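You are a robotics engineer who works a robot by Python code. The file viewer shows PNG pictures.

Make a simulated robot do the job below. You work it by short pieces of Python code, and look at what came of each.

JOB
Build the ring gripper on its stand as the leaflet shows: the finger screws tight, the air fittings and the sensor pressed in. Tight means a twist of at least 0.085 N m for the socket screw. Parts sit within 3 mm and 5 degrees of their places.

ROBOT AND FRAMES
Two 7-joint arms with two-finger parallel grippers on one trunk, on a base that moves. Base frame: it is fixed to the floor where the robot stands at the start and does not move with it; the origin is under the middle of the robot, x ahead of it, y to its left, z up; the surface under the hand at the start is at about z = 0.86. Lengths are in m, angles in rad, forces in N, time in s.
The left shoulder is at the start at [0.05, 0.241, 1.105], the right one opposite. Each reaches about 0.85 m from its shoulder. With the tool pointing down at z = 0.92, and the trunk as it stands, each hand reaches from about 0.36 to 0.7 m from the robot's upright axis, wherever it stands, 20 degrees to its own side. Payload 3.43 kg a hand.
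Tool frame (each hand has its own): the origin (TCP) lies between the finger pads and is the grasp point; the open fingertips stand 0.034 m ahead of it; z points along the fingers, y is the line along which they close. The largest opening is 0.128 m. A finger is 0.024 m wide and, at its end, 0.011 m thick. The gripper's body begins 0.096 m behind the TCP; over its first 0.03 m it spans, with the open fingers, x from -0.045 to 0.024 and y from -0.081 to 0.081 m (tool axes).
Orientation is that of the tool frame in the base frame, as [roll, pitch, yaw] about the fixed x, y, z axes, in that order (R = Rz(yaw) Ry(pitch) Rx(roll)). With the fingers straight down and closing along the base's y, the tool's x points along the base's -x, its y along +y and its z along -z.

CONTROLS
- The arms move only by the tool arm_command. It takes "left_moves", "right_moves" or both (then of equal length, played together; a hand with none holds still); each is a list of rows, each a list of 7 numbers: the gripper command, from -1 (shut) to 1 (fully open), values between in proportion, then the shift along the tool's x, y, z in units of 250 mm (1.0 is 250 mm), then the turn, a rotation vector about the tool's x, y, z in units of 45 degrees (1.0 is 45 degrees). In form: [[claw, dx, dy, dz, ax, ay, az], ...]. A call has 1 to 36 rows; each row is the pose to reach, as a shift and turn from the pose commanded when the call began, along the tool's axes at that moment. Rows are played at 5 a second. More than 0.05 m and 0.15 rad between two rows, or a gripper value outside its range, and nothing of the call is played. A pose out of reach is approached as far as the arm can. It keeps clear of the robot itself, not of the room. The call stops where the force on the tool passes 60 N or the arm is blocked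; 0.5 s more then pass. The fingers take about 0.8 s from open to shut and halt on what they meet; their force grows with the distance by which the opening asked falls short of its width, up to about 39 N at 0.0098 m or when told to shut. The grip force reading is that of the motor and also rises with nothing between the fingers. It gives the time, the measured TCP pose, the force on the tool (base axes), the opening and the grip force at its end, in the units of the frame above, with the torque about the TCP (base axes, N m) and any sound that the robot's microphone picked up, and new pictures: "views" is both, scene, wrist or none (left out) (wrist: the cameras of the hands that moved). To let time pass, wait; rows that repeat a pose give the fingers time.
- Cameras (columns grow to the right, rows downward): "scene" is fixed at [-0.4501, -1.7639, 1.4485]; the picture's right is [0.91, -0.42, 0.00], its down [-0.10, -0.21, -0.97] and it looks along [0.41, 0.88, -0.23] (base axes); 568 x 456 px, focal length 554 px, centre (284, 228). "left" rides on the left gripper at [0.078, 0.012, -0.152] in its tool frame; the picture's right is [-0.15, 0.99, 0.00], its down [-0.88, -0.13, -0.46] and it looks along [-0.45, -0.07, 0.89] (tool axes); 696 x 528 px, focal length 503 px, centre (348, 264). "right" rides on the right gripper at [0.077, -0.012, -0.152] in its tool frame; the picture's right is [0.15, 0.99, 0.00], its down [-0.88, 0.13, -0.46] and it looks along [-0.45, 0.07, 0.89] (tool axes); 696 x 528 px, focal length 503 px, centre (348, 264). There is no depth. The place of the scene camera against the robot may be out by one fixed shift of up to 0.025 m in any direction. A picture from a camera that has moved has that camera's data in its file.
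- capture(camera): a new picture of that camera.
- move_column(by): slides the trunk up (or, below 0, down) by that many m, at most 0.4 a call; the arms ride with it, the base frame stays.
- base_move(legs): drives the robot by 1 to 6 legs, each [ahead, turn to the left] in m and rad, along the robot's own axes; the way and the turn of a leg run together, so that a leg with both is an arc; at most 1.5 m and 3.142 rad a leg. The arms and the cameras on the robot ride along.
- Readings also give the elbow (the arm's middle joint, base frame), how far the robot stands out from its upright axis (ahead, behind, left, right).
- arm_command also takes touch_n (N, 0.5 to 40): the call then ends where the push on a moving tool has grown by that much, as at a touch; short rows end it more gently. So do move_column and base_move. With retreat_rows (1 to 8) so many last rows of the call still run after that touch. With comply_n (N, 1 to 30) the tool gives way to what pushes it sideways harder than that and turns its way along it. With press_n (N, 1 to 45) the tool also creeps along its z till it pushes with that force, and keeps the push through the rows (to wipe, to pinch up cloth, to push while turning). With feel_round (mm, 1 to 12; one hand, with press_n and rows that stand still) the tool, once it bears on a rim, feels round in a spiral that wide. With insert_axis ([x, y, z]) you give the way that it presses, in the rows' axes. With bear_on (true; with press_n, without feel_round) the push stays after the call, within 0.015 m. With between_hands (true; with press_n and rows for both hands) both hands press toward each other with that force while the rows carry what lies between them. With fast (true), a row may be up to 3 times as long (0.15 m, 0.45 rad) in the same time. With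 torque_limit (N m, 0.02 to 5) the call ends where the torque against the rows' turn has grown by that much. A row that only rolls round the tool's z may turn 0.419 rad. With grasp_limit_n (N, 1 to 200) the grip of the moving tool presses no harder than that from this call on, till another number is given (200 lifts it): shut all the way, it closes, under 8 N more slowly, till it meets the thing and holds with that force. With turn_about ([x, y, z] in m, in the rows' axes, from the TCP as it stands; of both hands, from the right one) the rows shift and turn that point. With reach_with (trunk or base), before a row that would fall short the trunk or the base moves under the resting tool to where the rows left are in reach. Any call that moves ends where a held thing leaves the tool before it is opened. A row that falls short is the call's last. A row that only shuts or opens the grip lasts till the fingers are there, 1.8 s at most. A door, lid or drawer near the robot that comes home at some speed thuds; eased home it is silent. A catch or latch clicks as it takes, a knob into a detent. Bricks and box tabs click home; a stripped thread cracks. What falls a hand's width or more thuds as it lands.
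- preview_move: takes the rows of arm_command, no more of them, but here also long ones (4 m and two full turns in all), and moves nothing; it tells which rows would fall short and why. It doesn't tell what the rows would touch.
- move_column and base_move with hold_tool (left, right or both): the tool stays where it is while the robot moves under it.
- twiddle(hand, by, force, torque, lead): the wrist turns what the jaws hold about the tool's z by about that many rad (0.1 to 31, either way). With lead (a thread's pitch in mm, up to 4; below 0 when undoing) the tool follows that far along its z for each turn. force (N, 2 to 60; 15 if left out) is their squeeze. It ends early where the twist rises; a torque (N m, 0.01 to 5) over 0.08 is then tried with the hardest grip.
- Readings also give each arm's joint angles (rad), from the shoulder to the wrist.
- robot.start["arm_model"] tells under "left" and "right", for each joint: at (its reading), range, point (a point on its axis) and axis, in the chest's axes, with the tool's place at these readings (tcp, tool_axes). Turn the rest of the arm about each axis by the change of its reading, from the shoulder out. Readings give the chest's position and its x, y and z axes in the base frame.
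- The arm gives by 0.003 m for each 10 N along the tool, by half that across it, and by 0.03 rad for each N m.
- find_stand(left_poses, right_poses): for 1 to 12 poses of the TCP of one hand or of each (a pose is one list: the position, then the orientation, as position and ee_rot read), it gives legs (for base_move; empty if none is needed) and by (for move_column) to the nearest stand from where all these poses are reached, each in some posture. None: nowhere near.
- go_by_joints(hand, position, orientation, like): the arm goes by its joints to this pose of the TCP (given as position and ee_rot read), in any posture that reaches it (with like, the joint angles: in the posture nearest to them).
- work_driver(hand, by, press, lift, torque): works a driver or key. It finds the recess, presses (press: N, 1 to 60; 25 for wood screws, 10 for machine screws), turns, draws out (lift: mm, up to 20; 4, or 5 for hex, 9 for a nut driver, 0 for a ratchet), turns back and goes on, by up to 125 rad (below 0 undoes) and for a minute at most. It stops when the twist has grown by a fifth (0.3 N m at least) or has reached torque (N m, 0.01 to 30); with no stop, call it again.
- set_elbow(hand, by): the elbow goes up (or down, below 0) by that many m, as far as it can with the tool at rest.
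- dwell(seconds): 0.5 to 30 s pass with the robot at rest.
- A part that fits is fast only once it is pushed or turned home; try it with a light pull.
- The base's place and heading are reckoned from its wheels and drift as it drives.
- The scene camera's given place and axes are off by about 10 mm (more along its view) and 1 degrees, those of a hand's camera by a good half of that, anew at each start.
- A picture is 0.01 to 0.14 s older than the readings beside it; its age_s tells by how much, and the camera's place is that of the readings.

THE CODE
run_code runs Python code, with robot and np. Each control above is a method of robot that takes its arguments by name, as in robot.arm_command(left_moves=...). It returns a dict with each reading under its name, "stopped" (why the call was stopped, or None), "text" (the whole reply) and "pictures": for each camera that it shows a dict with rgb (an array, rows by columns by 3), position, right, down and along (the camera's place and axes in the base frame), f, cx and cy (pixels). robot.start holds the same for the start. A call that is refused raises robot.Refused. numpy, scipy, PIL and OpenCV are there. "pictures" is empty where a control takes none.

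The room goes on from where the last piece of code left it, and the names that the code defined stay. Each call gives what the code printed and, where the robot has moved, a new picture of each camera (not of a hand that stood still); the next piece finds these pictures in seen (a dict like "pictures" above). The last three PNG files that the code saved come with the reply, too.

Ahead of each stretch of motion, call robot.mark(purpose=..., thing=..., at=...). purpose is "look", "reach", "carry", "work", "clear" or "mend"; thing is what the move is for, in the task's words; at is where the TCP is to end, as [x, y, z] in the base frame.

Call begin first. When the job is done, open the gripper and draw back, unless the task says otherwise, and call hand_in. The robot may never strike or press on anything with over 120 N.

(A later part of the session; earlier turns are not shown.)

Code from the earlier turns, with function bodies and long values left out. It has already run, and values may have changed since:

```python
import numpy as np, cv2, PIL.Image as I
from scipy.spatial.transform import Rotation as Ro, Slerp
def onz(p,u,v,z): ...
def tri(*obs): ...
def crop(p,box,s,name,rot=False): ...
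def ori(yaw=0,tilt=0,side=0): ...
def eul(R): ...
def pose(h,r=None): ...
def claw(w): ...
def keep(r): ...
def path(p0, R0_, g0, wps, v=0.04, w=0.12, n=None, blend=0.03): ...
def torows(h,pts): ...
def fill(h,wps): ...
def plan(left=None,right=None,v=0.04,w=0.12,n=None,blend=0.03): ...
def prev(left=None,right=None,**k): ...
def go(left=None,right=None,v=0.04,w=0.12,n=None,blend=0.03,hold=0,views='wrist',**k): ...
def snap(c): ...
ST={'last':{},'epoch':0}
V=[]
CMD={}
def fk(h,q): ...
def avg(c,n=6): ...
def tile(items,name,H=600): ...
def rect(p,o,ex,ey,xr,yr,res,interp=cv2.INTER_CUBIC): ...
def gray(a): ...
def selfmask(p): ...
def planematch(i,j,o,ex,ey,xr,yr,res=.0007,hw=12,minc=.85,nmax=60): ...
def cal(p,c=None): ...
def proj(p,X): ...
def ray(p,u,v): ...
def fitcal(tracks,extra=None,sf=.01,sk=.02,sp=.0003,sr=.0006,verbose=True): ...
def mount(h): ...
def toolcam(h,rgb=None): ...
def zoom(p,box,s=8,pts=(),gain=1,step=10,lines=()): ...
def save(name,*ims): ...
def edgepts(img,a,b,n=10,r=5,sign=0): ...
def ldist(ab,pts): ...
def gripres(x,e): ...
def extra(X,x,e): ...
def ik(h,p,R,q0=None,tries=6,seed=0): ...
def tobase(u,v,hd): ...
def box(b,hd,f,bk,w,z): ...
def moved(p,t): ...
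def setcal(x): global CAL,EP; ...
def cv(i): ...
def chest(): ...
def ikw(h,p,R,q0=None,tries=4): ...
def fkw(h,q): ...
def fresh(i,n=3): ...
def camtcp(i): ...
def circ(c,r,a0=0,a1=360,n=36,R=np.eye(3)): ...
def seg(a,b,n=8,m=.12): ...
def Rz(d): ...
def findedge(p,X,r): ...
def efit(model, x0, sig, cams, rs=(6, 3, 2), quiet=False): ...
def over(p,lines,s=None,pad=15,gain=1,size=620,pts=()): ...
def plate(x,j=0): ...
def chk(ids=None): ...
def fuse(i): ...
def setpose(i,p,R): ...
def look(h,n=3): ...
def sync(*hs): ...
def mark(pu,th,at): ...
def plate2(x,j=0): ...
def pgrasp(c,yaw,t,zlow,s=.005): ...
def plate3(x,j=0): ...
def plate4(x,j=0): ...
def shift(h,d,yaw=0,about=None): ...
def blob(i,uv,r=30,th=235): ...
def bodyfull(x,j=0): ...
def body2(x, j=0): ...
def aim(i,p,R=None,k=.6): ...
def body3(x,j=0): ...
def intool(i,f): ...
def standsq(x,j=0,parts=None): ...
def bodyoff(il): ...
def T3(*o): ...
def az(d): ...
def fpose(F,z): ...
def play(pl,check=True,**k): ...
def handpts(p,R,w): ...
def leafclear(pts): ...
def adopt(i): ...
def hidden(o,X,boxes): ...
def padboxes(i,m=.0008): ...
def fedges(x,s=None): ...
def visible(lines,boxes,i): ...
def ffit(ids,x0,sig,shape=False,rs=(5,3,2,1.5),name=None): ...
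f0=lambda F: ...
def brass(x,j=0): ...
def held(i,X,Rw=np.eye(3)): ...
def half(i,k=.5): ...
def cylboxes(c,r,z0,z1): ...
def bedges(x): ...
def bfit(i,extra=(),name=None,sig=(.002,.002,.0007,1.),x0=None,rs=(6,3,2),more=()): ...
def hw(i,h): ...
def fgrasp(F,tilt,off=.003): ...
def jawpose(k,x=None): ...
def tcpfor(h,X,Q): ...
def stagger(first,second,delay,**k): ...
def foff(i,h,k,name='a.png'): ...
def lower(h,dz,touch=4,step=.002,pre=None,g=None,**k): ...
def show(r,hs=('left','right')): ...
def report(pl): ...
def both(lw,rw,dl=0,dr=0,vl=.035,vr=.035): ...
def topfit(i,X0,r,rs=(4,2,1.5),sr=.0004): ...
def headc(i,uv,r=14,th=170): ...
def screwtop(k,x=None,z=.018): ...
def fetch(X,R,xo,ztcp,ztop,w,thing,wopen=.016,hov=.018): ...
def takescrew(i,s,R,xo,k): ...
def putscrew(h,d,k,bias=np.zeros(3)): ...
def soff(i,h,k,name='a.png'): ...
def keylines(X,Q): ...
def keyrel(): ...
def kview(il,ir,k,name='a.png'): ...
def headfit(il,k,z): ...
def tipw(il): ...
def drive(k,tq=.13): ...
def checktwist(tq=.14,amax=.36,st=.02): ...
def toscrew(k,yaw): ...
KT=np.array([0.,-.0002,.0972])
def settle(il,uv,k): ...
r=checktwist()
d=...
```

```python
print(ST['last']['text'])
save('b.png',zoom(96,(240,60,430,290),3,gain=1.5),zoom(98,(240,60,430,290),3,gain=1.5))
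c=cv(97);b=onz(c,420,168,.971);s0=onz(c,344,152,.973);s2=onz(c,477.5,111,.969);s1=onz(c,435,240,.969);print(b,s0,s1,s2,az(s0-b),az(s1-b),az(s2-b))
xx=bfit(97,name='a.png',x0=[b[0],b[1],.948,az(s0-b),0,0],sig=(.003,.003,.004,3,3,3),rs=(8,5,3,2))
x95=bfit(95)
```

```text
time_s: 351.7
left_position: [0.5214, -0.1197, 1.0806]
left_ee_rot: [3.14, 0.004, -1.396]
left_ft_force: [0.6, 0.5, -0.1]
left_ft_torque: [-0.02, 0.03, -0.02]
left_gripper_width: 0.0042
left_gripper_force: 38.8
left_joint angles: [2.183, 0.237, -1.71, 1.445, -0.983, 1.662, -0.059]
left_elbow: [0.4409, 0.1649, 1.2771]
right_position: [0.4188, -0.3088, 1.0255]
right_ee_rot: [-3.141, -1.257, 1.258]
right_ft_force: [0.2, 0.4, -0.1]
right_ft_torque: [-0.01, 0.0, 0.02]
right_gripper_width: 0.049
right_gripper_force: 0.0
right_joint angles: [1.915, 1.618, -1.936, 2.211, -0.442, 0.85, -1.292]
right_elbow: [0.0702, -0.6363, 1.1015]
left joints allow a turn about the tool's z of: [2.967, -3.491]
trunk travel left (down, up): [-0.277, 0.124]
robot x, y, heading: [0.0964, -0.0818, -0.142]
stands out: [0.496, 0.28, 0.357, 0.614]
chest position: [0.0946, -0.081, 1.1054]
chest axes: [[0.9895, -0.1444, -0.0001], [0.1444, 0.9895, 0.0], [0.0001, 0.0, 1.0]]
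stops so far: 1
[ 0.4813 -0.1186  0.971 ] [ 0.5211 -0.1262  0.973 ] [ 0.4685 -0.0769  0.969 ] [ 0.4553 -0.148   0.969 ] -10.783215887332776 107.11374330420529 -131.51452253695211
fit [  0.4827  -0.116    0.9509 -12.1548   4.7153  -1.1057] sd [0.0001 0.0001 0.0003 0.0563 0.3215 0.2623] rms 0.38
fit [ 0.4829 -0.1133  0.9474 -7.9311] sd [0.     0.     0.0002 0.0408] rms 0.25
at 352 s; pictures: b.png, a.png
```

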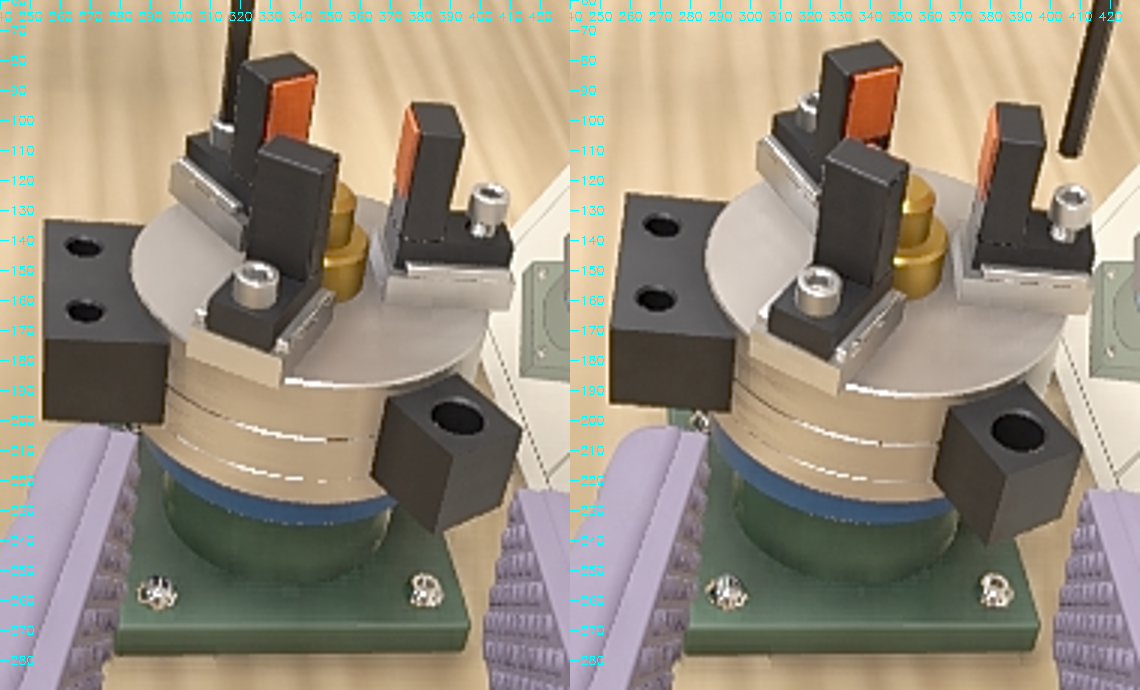

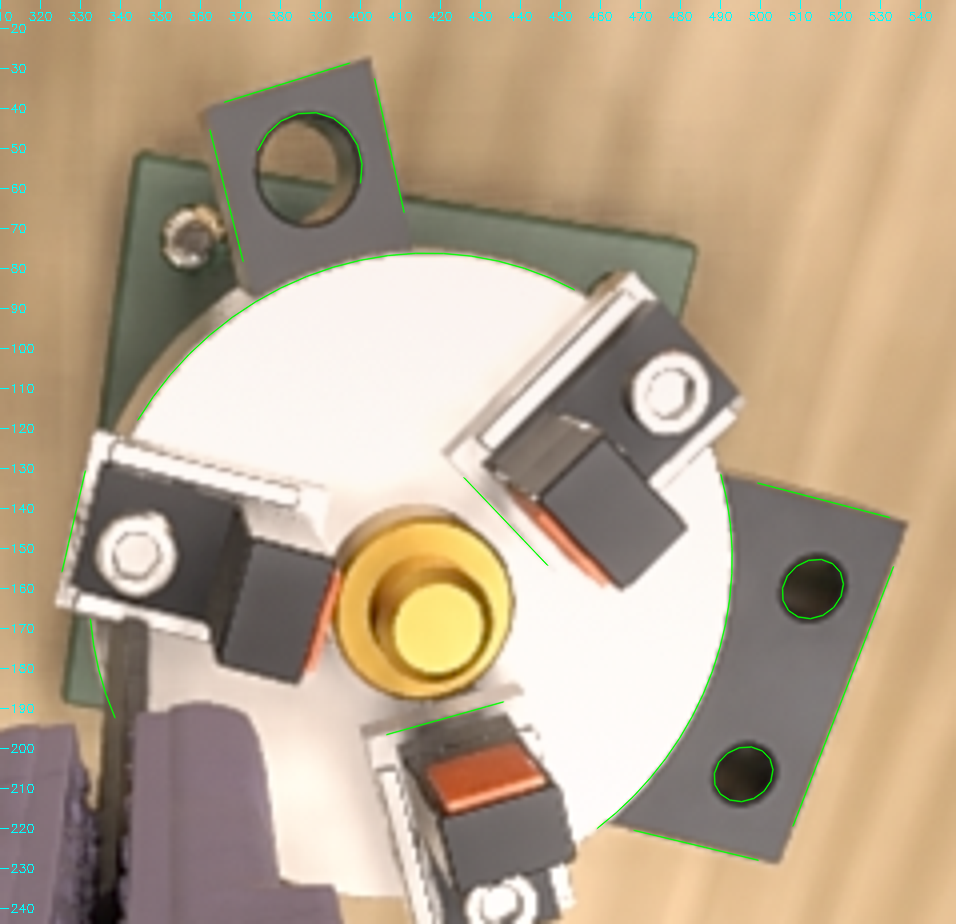

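```python
xr=bfit(98,x0=xx,sig=(.003,.003,.004,3,3,3),rs=(5,3,2))
Rn=ori(-102,-52);tipn=np.array([.469,-.181,.930]);pn=tipn-Rn@[0,0,.034]
pl=plan(right=[(pn-Rn[:,2]*.05+[-.008,0,0],Rn,0.002),(pn,Rn,0.002)],v=.022,blend=.02)
assert report({**pl,'left':[(*CMD['left'],.005)]*len(pl['right'])})>.02
mark('mend','gripper body',pn+[.012,.004,0]);play(pl);ir=look('right');il=look('left');print(V[ir]['pose'][0]-pn)
```

```text
fit [  0.483   -0.1154   0.9511 -11.7734   5.5206  -0.9264] sd [0.0001 0.0005 0.0003 0.206  0.1881 0.2252] rms 0.33
8 rows; clear [0.066 0.112 0.097]
t 353.7
right [0.4605, -0.2072, 0.9508] [-3.134, -0.905, 1.36] F [1.7, 0.0, 0.3] T [-0.01, 0.0, 0.01] w 0.0001 g 30.3 q [1.906, 1.07, -1.991, 2.173, -0.881, 0.621, -0.817]
view 99 right cam/read/fk - cmd mm [-2.5  1.8  0.5] [-2.9  0.  -0.1] [-3.2  1.2 -0.3] mrad [-0.8  4.9  4. ]
view 100 left cam/read/fk - cmd mm [ 0.3 -0.1  0.2] [ 0.1 -1.8 -0.2] [-0.6 -0.6 -0.3] mrad [ 2.2  2.  -2.7]
[-0.0029  0.001  -0.    ]
at 354 s; pictures: scene, right
```

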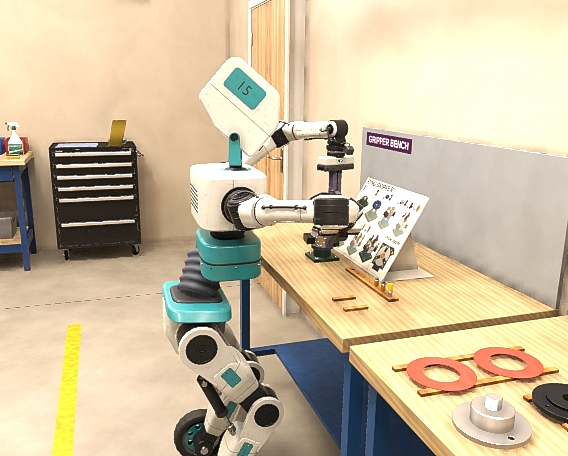

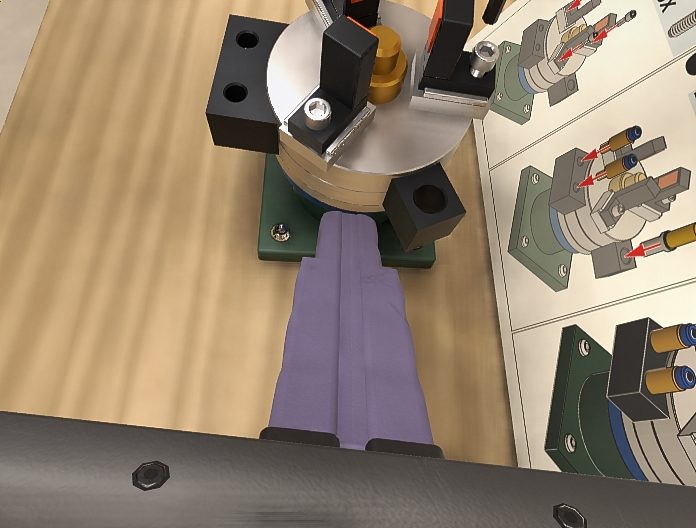

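```python
p,R=CMD['right'];dv=Rz(15)@[1,0,0]
r=play({'right':[(p+dv*s,R,.002) for s in np.r_[.003,.006,np.arange(.008,.0191,.001)]]},touch_n=7);ir=look('right');il=look('left');print((pose('right')[0]-V[99]['pose'][0])*1000)
c=cv(il);save('b.png',zoom(97,(315,20,545,260),3),zoom(il,(315,20,545,260),3))
xx2=bfit(il,name='a.png',x0=[.4825,-.1135,.947,-7.5,0,0],sig=(.003,.003,.004,3,3,3),rs=(8,5,3,2))
```

```text
t 356.9
right [0.4784, -0.202, 0.9497] [-3.129, -0.901, 1.361] F [-2.0, -2.4, -1.7] T [-0.13, 0.08, 0.04] w 0.0001 g 30.4 q [1.878, 1.014, -1.963, 2.101, -0.855, 0.637, -0.836]
view 101 right cam/read/fk - cmd mm [-1.9  0.6  0.5] [-3.4  0.3 -1.2] [-3.4 -0.1 -0.8] mrad [-4.9  9.1  7.3]
view 102 left cam/read/fk - cmd mm [ 0.2 -0.4  0.2] [-0.  -2.1 -0.2] [-0.7 -0.9 -0.2] mrad [ 2.4  1.9 -2.6]
[17.8754  4.2068 -1.2315]
fit [ 0.4841 -0.1165  0.9503 -7.4599  4.643   1.3322] sd [0.0001 0.0001 0.0003 0.0558 0.4493 0.337 ] rms 0.37
at 357 s; pictures: scene, right, b.png, a.png
```

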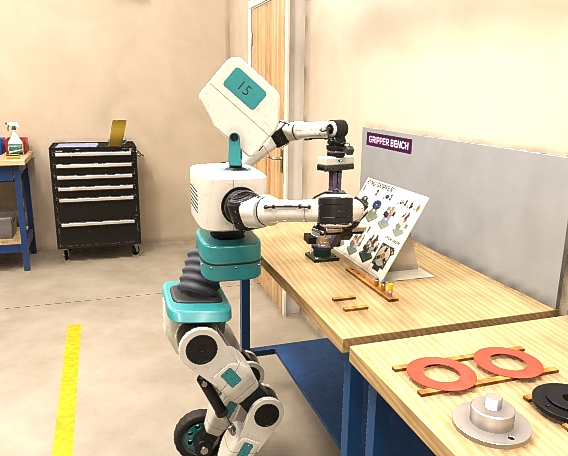

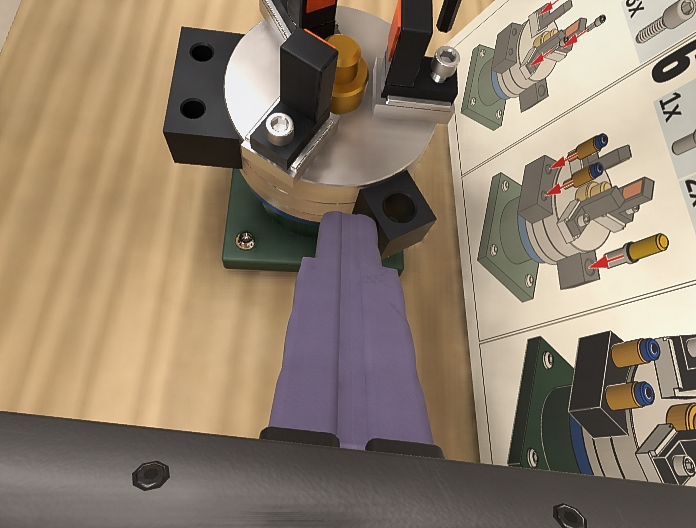

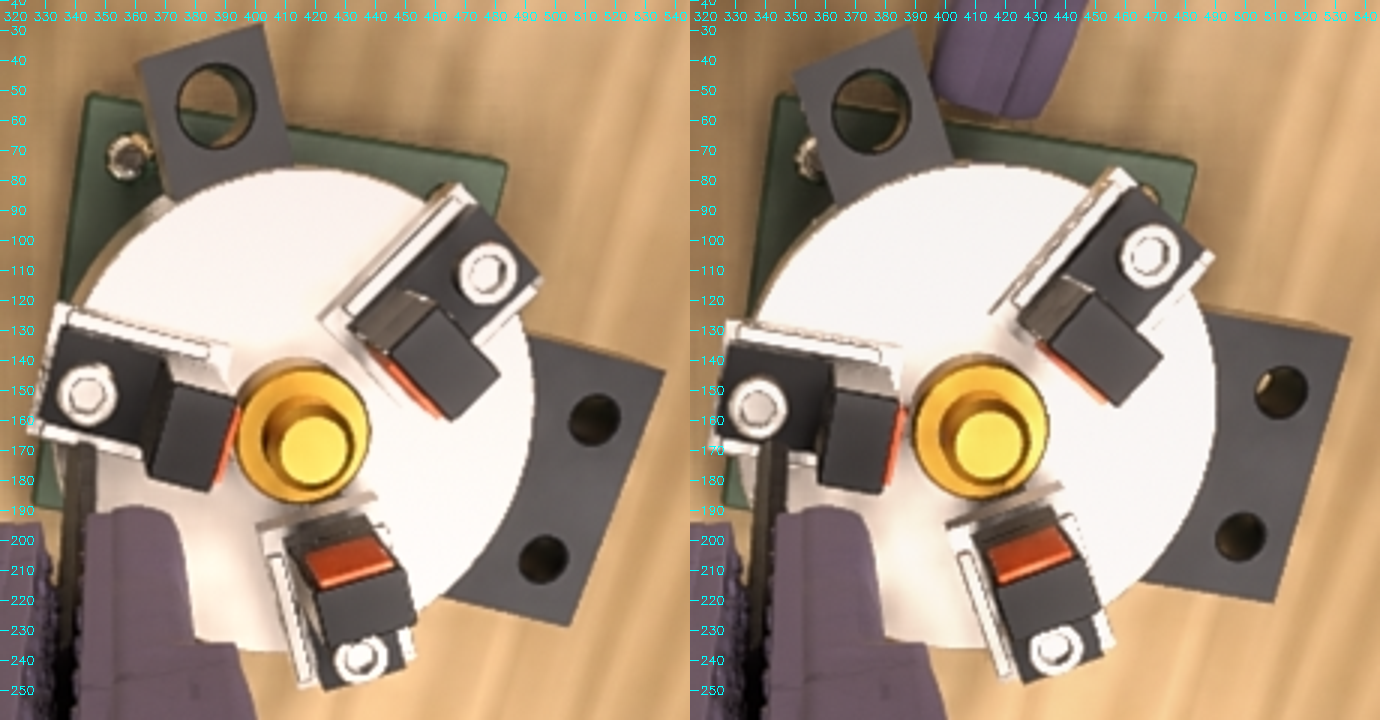

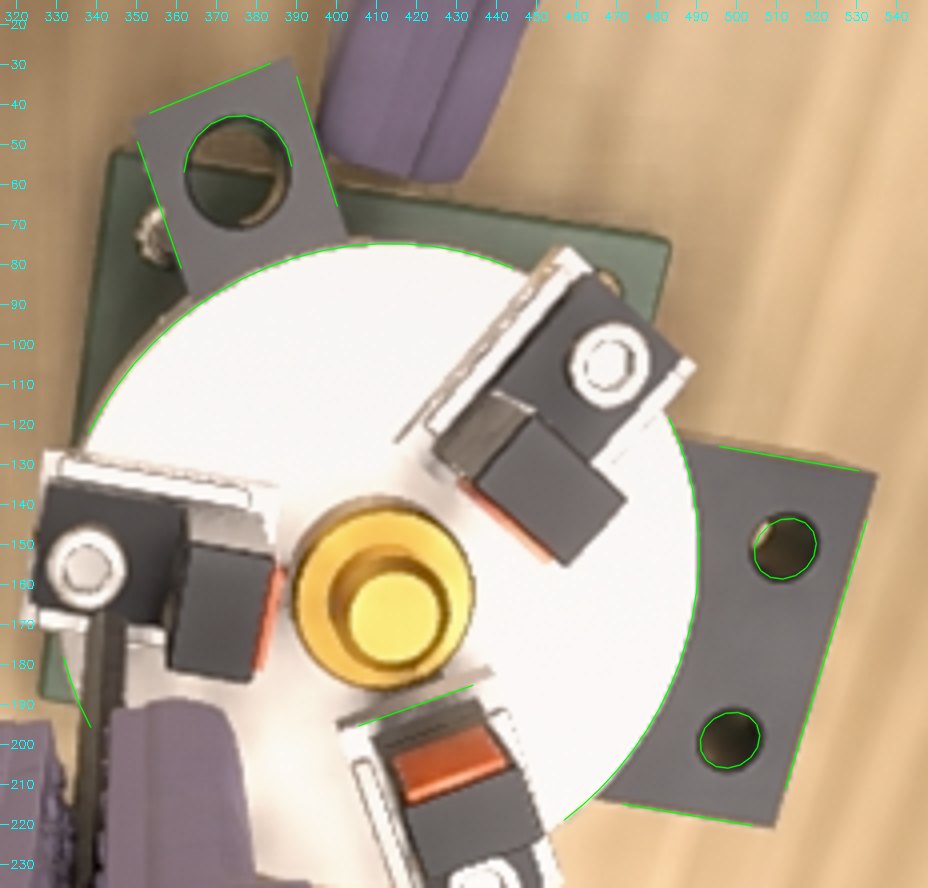

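```python
x99=bfit(99,x0=xr,sig=(.003,.003,.004,3,3,3),rs=(5,3,2));x101=bfit(101,x0=xx2,sig=(.003,.003,.004,3,3,3),rs=(6,4,3,2));x96=bfit(96,x0=np.r_[x95,0,0],sig=(.003,.003,.004,3,3,3),rs=(5,3,2))
def rings(x):
    R=Ro.from_rotvec([x[4],x[5],0],degrees=True).as_matrix();return [circ(x[:3]-R@[0,0,.0335],.045,-190,-70,30,R),circ(x[:3]-R@[0,0,.0455],.04,-190,-70,30,R)]
save('a.png',over(cv(96),rings(x96),gain=1.6,size=660),over(cv(98),rings(xr),gain=1.6,size=660))
save('b.png',over(cv(99),rings(x99),gain=1.6,size=660),over(cv(101),rings(x101),gain=1.6,size=660))
```

```text
fit [  0.4827  -0.1154   0.9517 -12.017    6.0356  -1.1956] sd [0.     0.0001 0.0002 0.104  0.1335 0.1403] rms 0.34
fit [ 0.4837 -0.1159  0.9506 -7.237   6.0485  0.9399] sd [0.     0.0001 0.0002 0.1077 0.1338 0.1536] rms 0.35
fit [ 0.482  -0.1139  0.9488 -7.6603 -0.4534  0.4039] sd [0.0001 0.0004 0.0003 0.1908 0.1686 0.1821] rms 0.3
at 357 s; pictures: a.png, b.png
```

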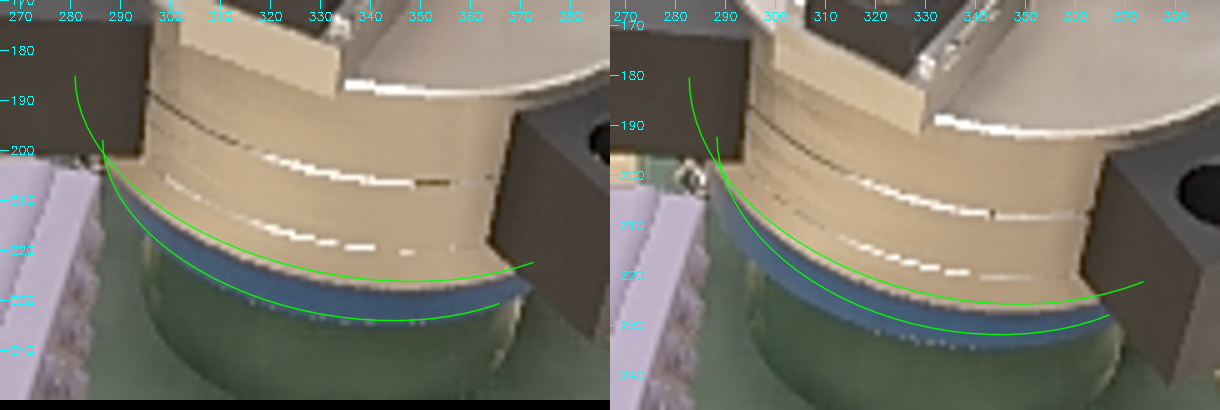

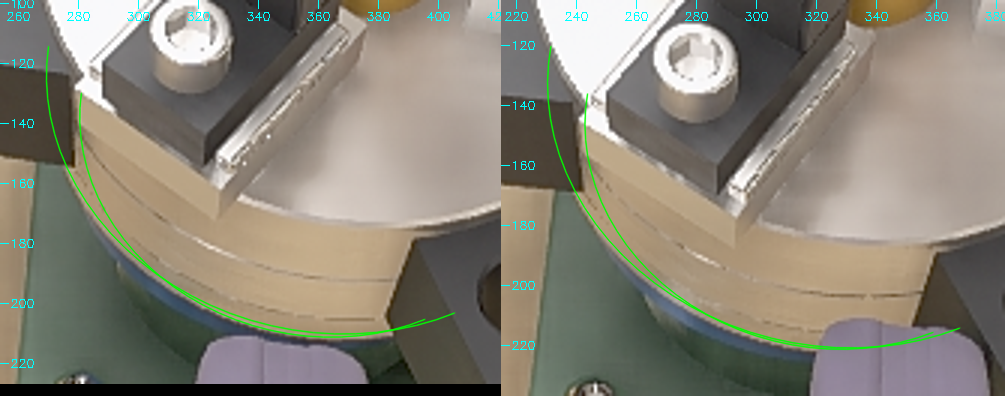

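```python
p,R=CMD['right'];dv=Rz(22)@[1,0,0]
r=play({'right':[(p+dv*s,R,.002) for s in np.arange(.0005,.0026,.0005)]},touch_n=6);ir=look('right');il=look('left');print((V[ir]['pose'][0]-V[101]['pose'][0])*1000)
xa=bfit(ir,x0=x101,sig=(.003,.003,.004,3,3,3),rs=(8,5,3,2));xx2=bfit(il,name='a.png',x0=xa,sig=(.003,.003,.004,3,3,3),rs=(6,4,3,2))
```

```text
right resynced [-3.1001  0.0528  1.2675]
t 358.5
right [0.481, -0.2013, 0.9522] [-3.131, -0.902, 1.363] F [-0.6, -0.9, 0.0] T [0.01, 0.04, 0.05] w 0.0001 g 30.5 q [1.874, 1.005, -1.957, 2.093, -0.85, 0.639, -0.838]
  > stopped in row 5 (right hand): the force on the tool changed by as much as was asked; the commanded pose now lies on the row's line, as far along as the tool got
view 103 right cam/read/fk - cmd mm [1.2 0.7 1.5] [ 0.5 -0.6  0.6] [-0.5  0.6 -0.6] mrad [-0.  -0.3  0.6]
view 104 left cam/read/fk - cmd mm [ 0.3 -0.   0.2] [-0.  -1.7 -0.2] [-0.7 -0.5 -0.2] mrad [ 2.2  2.  -2.5]
[2.0883 1.557  1.6601]
fit [ 0.4819 -0.1122  0.9466 -3.0253  0.478   0.7445] sd [0.     0.0001 0.0002 0.1138 0.1168 0.1413] rms 0.39
fit [ 0.4821 -0.1127  0.9467 -3.8201 -1.9448  0.9264] sd [0.0001 0.0001 0.0004 0.0641 0.3857 0.2805] rms 0.4
at 358 s; pictures: scene, a.png
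```

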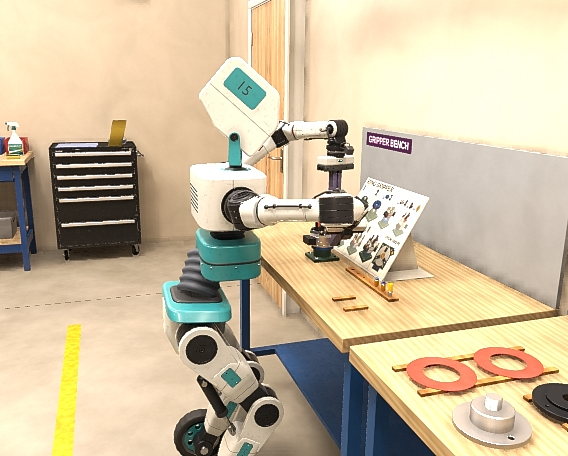

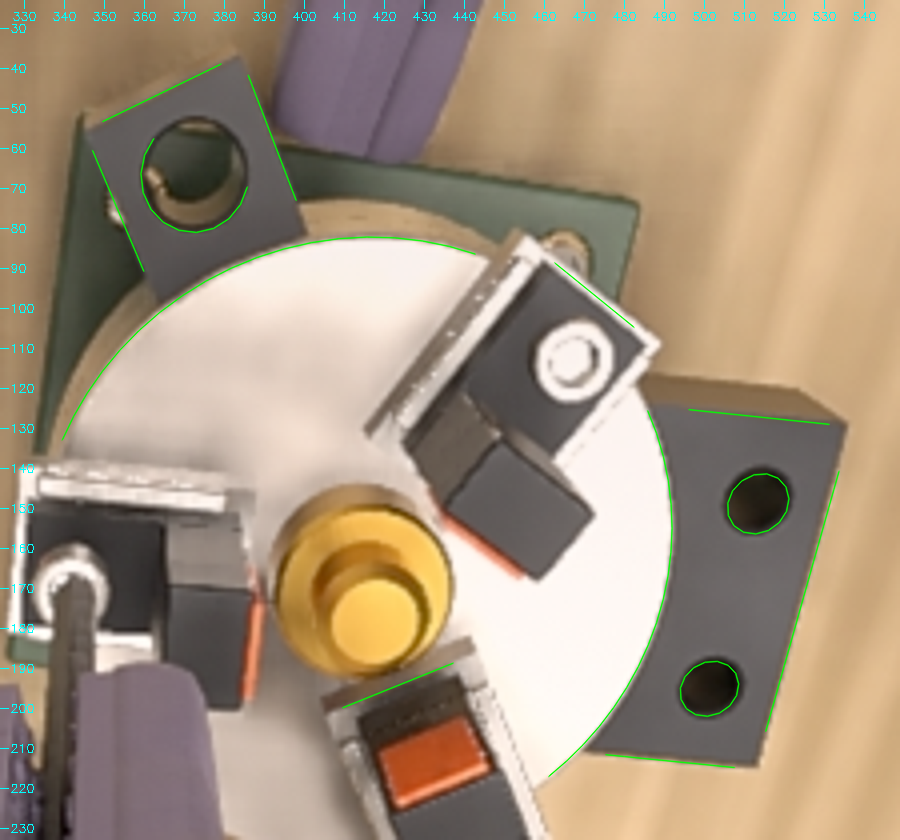

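```python
p,R=CMD['right'];BYAW=-3.5;BC=np.array([.482,-.1126,.9467])
s=onz(cv(104),341.6,171,.973);d=s-tipw(104);print(s,d*1000)
pl=plan(right=[(p-R[:,2]*.012+[-.005,0,0],R,.002),(p-R[:,2]*.05+[-.015,0,0],R,.02),([.43,-.30,1.02],ori(-108,-66),.05)],left=[shift('left',np.r_[d[:2]*.8,d[2]+.006])],v=.028,blend=.012);report(pl)
mark('clear','gripper body',[.43,-.30,1.02]);play(pl);il=look('left');ir=look('right');kview(il,ir,0,'b.png');d=s-tipw(il);print(d*1000)
if np.linalg.norm(d[:2])<.0015: r,il,ir=drive(0,.14)
```

```text
[ 0.5219 -0.1159  0.973 ] [  0.8117   2.4527 -10.9117]
7 rows; clear [0.111 0.057 0.091]
t 360.3
left [0.52, -0.1182, 1.0773] [3.14, 0.004, -1.398] F [-0.2, 0.5, 0.2] T [-0.05, 0.03, -0.02] w 0.0042 g 39.0 q [2.176, 0.244, -1.714, 1.461, -0.988, 1.655, -0.056]
right [0.4306, -0.3008, 1.019] [3.111, -1.161, 1.28] F [-0.1, -0.1, 0.1] T [0.01, -0.02, 0.0] w 0.0501 g 0.0 q [1.864, 1.55, -1.841, 2.213, -0.571, 0.826, -1.147]
view 105 left cam/read/fk - cmd mm [ 0.3  0.3 -0.1] [-1.9 -2.3  1. ] [-1.6 -0.7 -0.8] mrad [ 2.7  2.2 -2.1]
view 106 right cam/read/fk - cmd mm [ 2.8 -0.6 -0.2] [ 0.6 -0.8 -1. ] [-0.  -0.6 -1.6] mrad [  4.6 -13.5  -4.9]
[ 1.1015  0.6024 -6.1172]
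t 418.4
left [0.5231, -0.1161, 1.0758] [-3.117, -0.003, 2.517] F [-0.2, 0.0, 0.4] T [0.02, 0.01, -0.01] w 0.0042 g 39.2 q [1.887, 0.243, -1.321, 1.457, -1.265, 1.901, -2.313]
  > turned: 5.812
view 107 left cam/read/fk - cmd mm [-0.7  0.   0.4] [ 0.   0.8 -0.2] [-0.  -0.8  0.2] mrad [ 0.3  0.1 -0.6]
view 108 right cam/read/fk - cmd mm [ 2.5 -0.6  0. ] [ 0.2 -0.8 -0.8] [ 1.  -2.  -0.8] mrad [  5.1 -12.2  -5.4]
tip [ 0.5211 -0.1188  0.979 ] lean deg [-0.9729 -1.037 ]
at 418 s; pictures: scene, right, left, b.png, a.png
```

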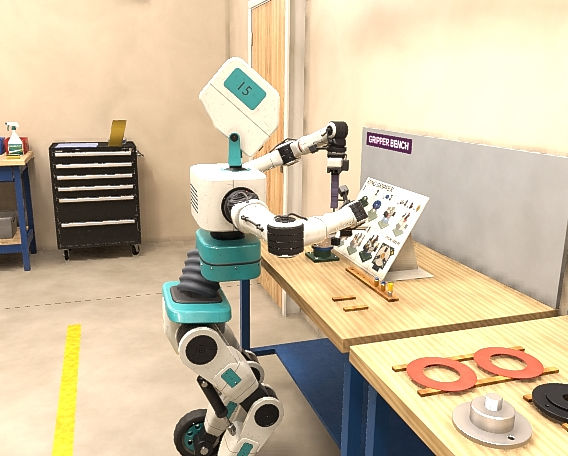

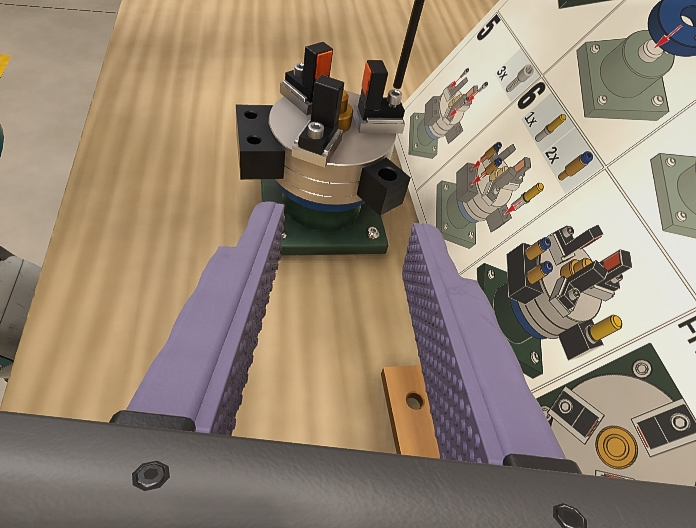

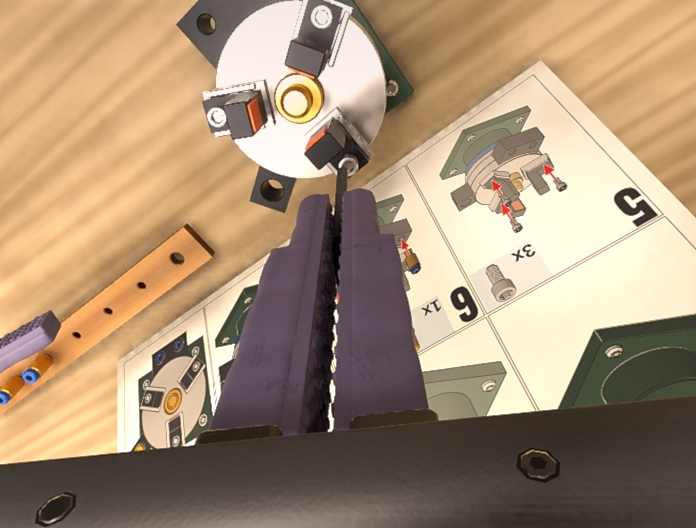

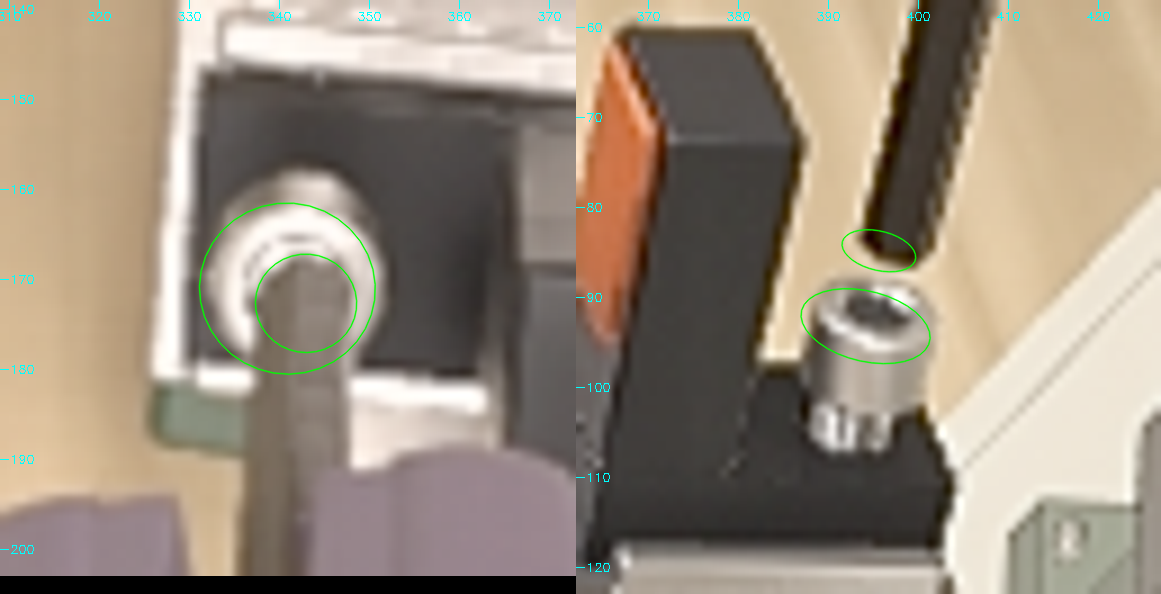

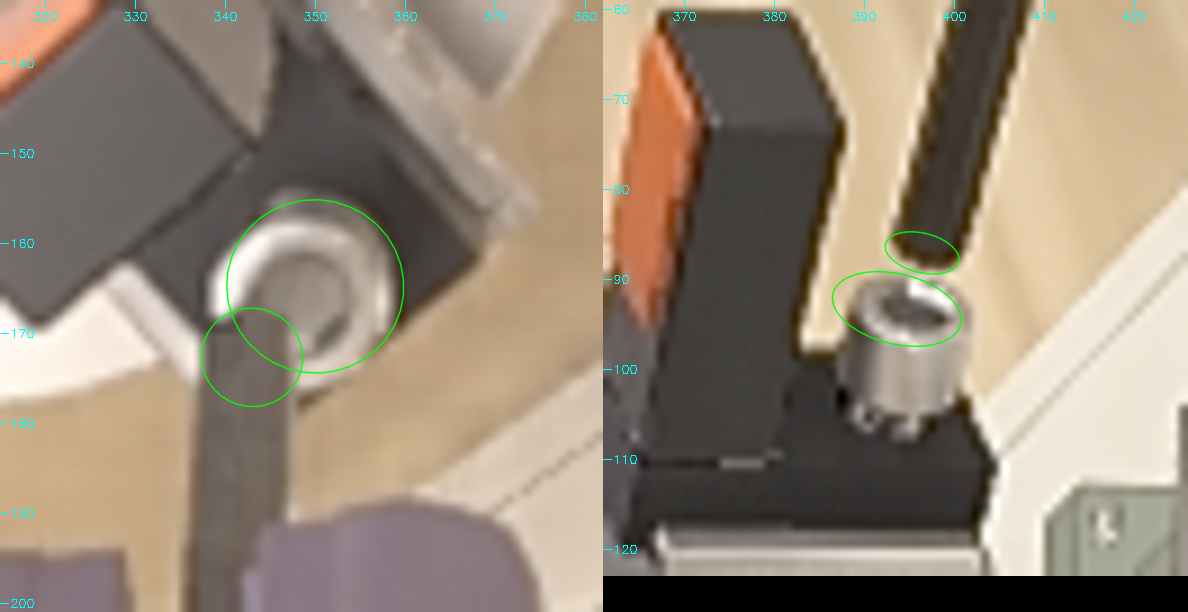

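```python
s=onz(cv(107),348.2,166,.9715);print(s);Rn=ori(az(V[107]['pose'][1][:,0])+180);p,R=aim(107,s+[0,0,.0055]-Rn@KT,Rn)
go(left=[(p,R)],n=1);il=look('left');ir=look('right');kview(il,ir,0,'b.png');d=s-tipw(il);print(d*1000,np.degrees(V[il]['pose'][1][:2,2]))
if np.linalg.norm(d[:2])<.0015: r,il,ir=drive(0,.14)
```

```text
[ 0.5218 -0.1162  0.9715]
left err mm [ 0.6 -0.4  1. ] rad [-0.0061  0.0009  0.0001]
t 419.1
left [0.5227, -0.1164, 1.0751] [-3.136, 0.003, 2.516] F [0.4, 0.8, 0.3] T [-0.02, 0.0, -0.01] w 0.0042 g 39.2 q [1.913, 0.244, -1.36, 1.468, -1.253, 1.88, -2.313]
view 109 left cam/read/fk - cmd mm [ 0.9 -0.9  1.1] [ 0.6 -0.4  1. ] [ 0.6 -1.2 -0.3] mrad [-5.1  1.1 -0.6]
view 110 right cam/read/fk - cmd mm [ 2.5 -0.5  0.1] [ 0.2 -0.7 -0.7] [ 1.4 -2.   0.1] mrad [  4.9 -13.5  -5.4]
[-0.8142  1.3383 -6.0039] [-0.062 -0.302]
at 419 s; pictures: scene, b.png
```

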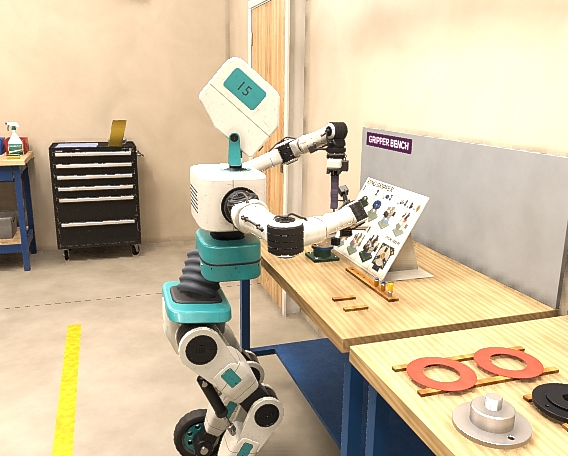

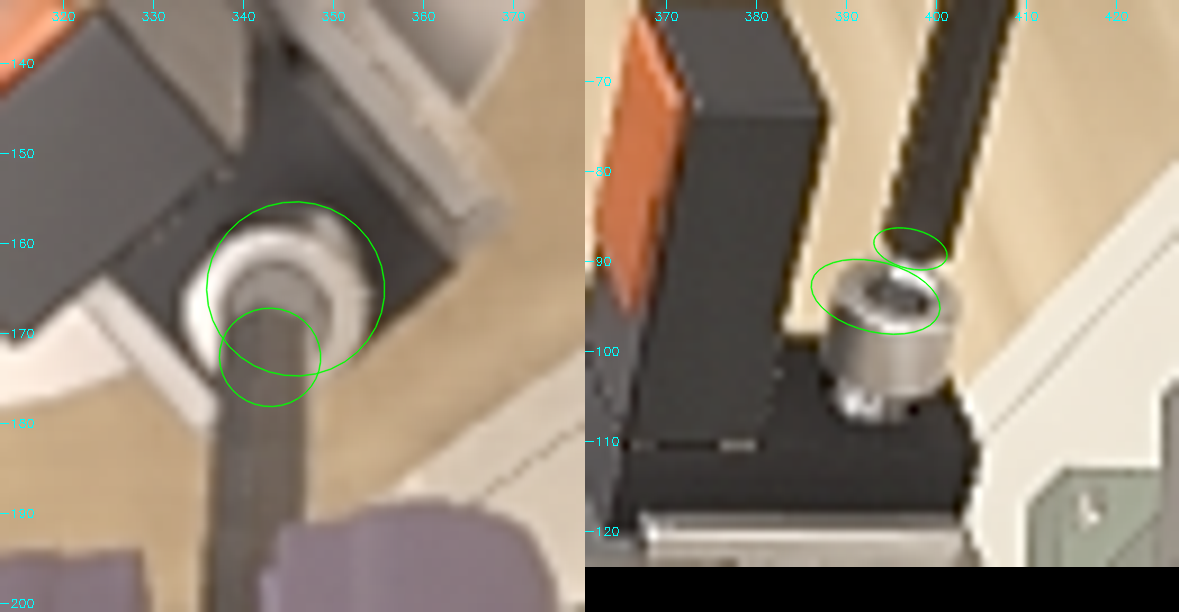

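```python
r,il,ir=drive(0,.14)
```

```text
t 473.7
left [0.5303, -0.109, 1.0425] [-3.121, 0.02, -2.284] F [-0.3, 0.0, -0.6] T [0.0, -0.03, -0.02] w 0.0042 g 39.2 q [2.002, 0.3, -1.574, 1.55, -1.19, 1.696, -0.867]
  > turned: 9.861
  > stopped: the work gives way under the push
view 111 left cam/read/fk - cmd mm [1.5 0.2 0.4] [-0.2 -0.3  0.1] [ 0.2  0.3 -0.1] mrad [ 0.2  0.2 -0.7]
view 112 right cam/read/fk - cmd mm [ 2.3 -0.8  0. ] [ 0.  -1.5 -0.4] [-0.6 -0.6 -1.6] mrad [  5.1 -12.6  -4.6]
tip [ 0.534  -0.1086  0.9454] lean deg [1.6984 0.0786]
at 474 s; pictures: scene, left, a.png
```

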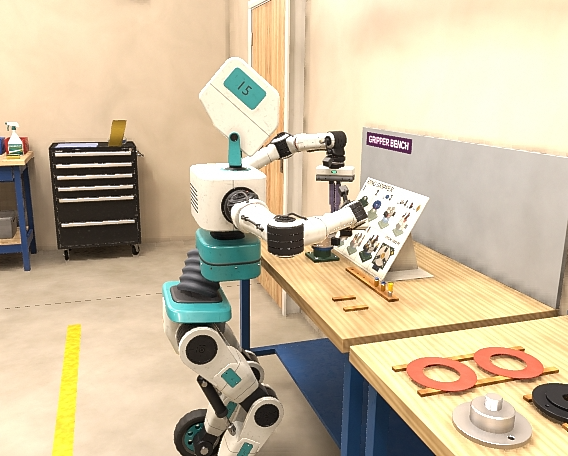

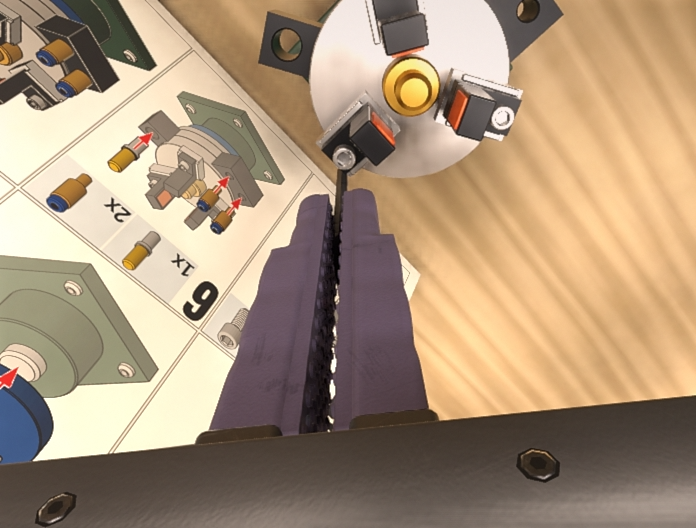

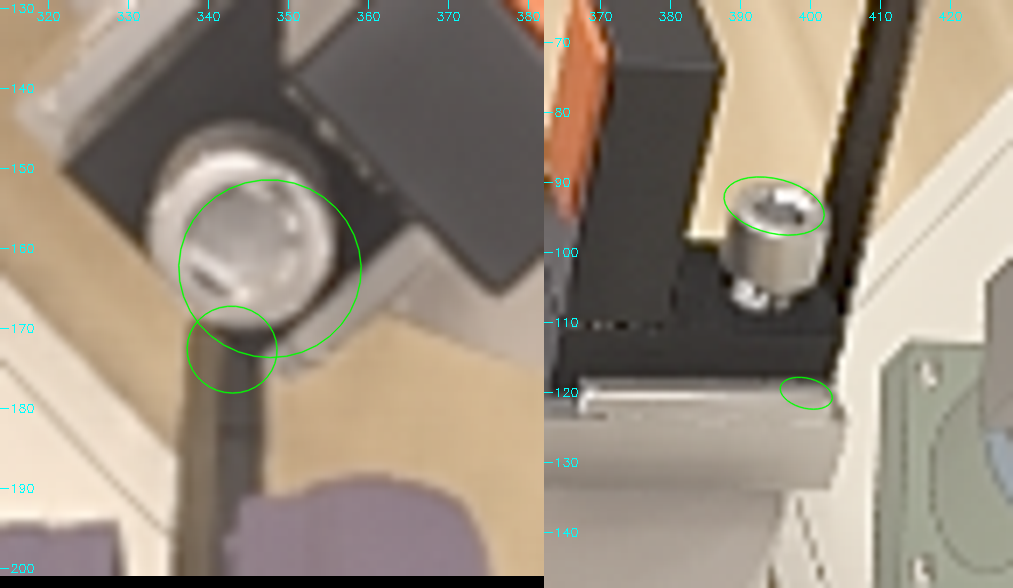

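```python
xa=bfit(112,x0=np.r_[BC,BYAW,0,0],sig=(.003,.003,.002,3,3,3));xb_=bfit(111,sig=(.002,.002,.001,2),name='c.png')
s=onz(cv(111),344.3,158.5,.9712);print(s)
assert abs(xa[4])<1.5 and abs(xa[5])<1.5
p,R=CMD['left'];Rn=ori(100);t=s+[0,0,.007]-Rn@KT
mark('mend','socket screw',t)
pl=plan(left=[(p+[.001,.001,.02],R),(p+[0,0,.042],ori(60)),(t+[0,0,.008],ori(95)),(t,Rn)],v=.012,w=.14,blend=.008);report(pl);play(pl);il=look('left');ir=look('right');kview(il,ir,0);print((s-tipw(il))*1000,np.degrees(V[il]['pose'][1][:2,2]))
```

```text
fit [ 0.4821 -0.1142  0.9482 -4.3028 -0.4776  0.2954] sd [0.0001 0.0004 0.0003 0.1956 0.1802 0.1923] rms 0.34
fit [ 0.4821 -0.114   0.9467 -4.6272] sd [0.     0.     0.0001 0.0496] rms 0.24
[ 0.5217 -0.1173  0.9712]
11 rows; clear [0.088]
t 476.3
left [0.5231, -0.117, 1.0749] [3.139, 0.006, -1.398] F [-0.3, -0.2, -0.3] T [0.01, 0.02, 0.03] w 0.0042 g 39.5 q [2.129, 0.244, -1.656, 1.452, -1.035, 1.695, -0.037]
view 113 left cam/read/fk - cmd mm [ 1.   1.1 -0. ] [ 1.6  0.3 -0.5] [ 0.6 -0.2 -1.1] mrad [ 6.2  4.4 -2.2]
view 114 right cam/read/fk - cmd mm [ 2.4 -0.6 -0.1] [ 0.2 -1.3 -0.5] [-0.3 -0.4 -1.5] mrad [  4.9 -12.8  -4.5]
[-0.6536 -1.0242 -6.4741] [-0.2522  0.3537]
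at 476 s; pictures: scene, left, c.png, a.png
```

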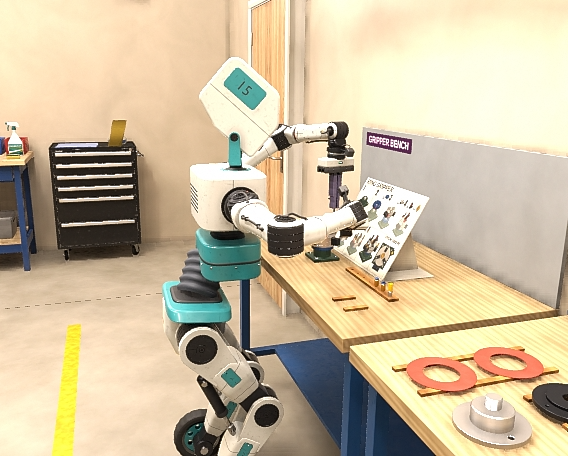

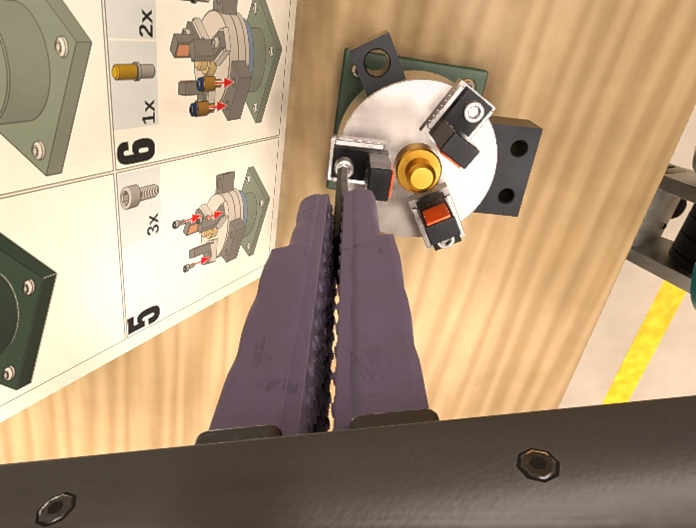

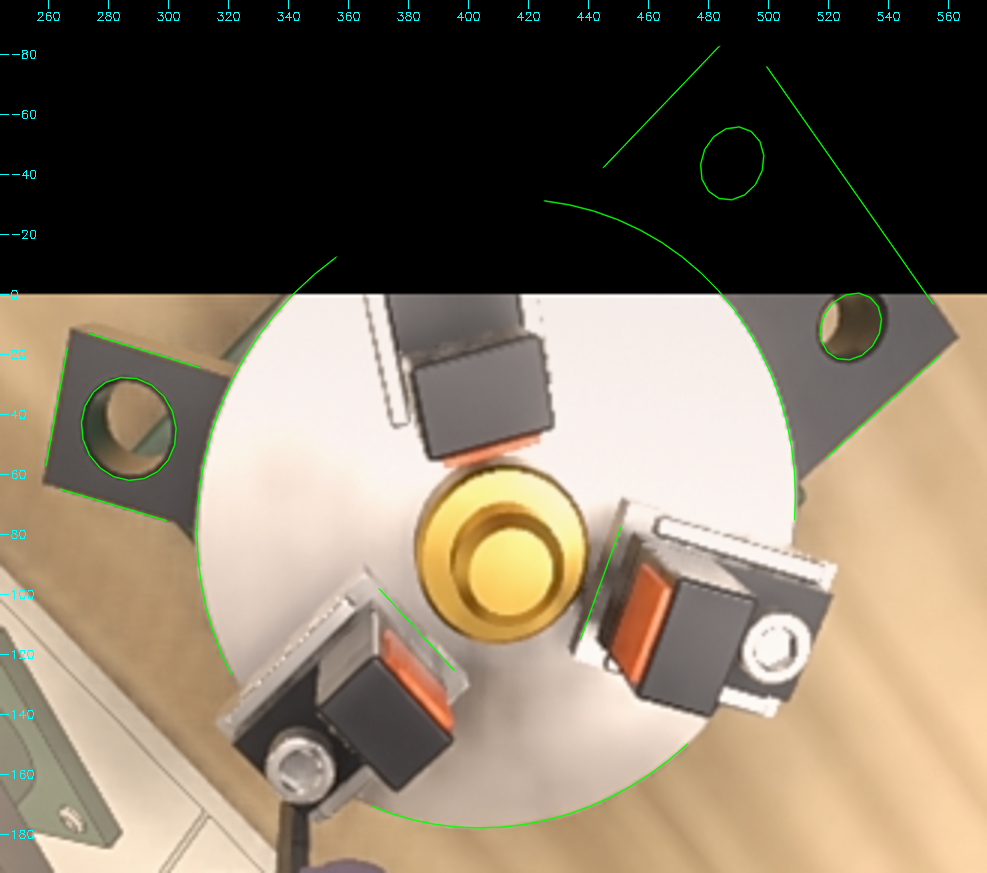

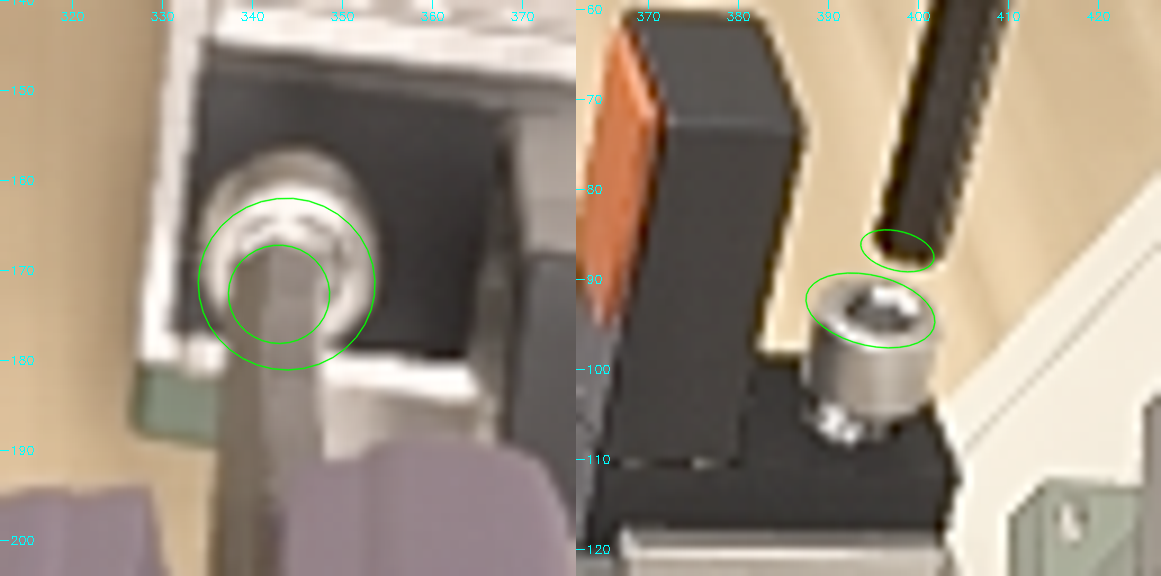

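```python
r,il,ir=drive(0,.14)
```

```text
t 540.0
left [0.5206, -0.1173, 1.0633] [-3.138, 0.013, 2.73] F [-0.7, -1.5, 0.4] T [-0.1, 0.04, -0.01] w 0.0043 g 39.3 q [1.909, 0.26, -1.389, 1.511, -1.258, 1.838, -2.086]
  > turned: 15.184
  > stopped: the twist has grown
view 115 left cam/read/fk - cmd mm [0.4 0.1 0.5] [ 0.2  0.2 -0.2] [-0.2 -0.2  0.2] mrad [ 0.   0.7 -1. ]
view 116 right cam/read/fk - cmd mm [ 2.2 -0.7 -0.1] [ 0.  -1.4 -0.5] [-1.3 -1.3 -0.5] mrad [  4.7 -12.2  -4. ]
tip [ 0.5214 -0.1185  0.9665] lean deg [ 0.557  -0.4794]
at 540 s; pictures: scene, left, a.png
```

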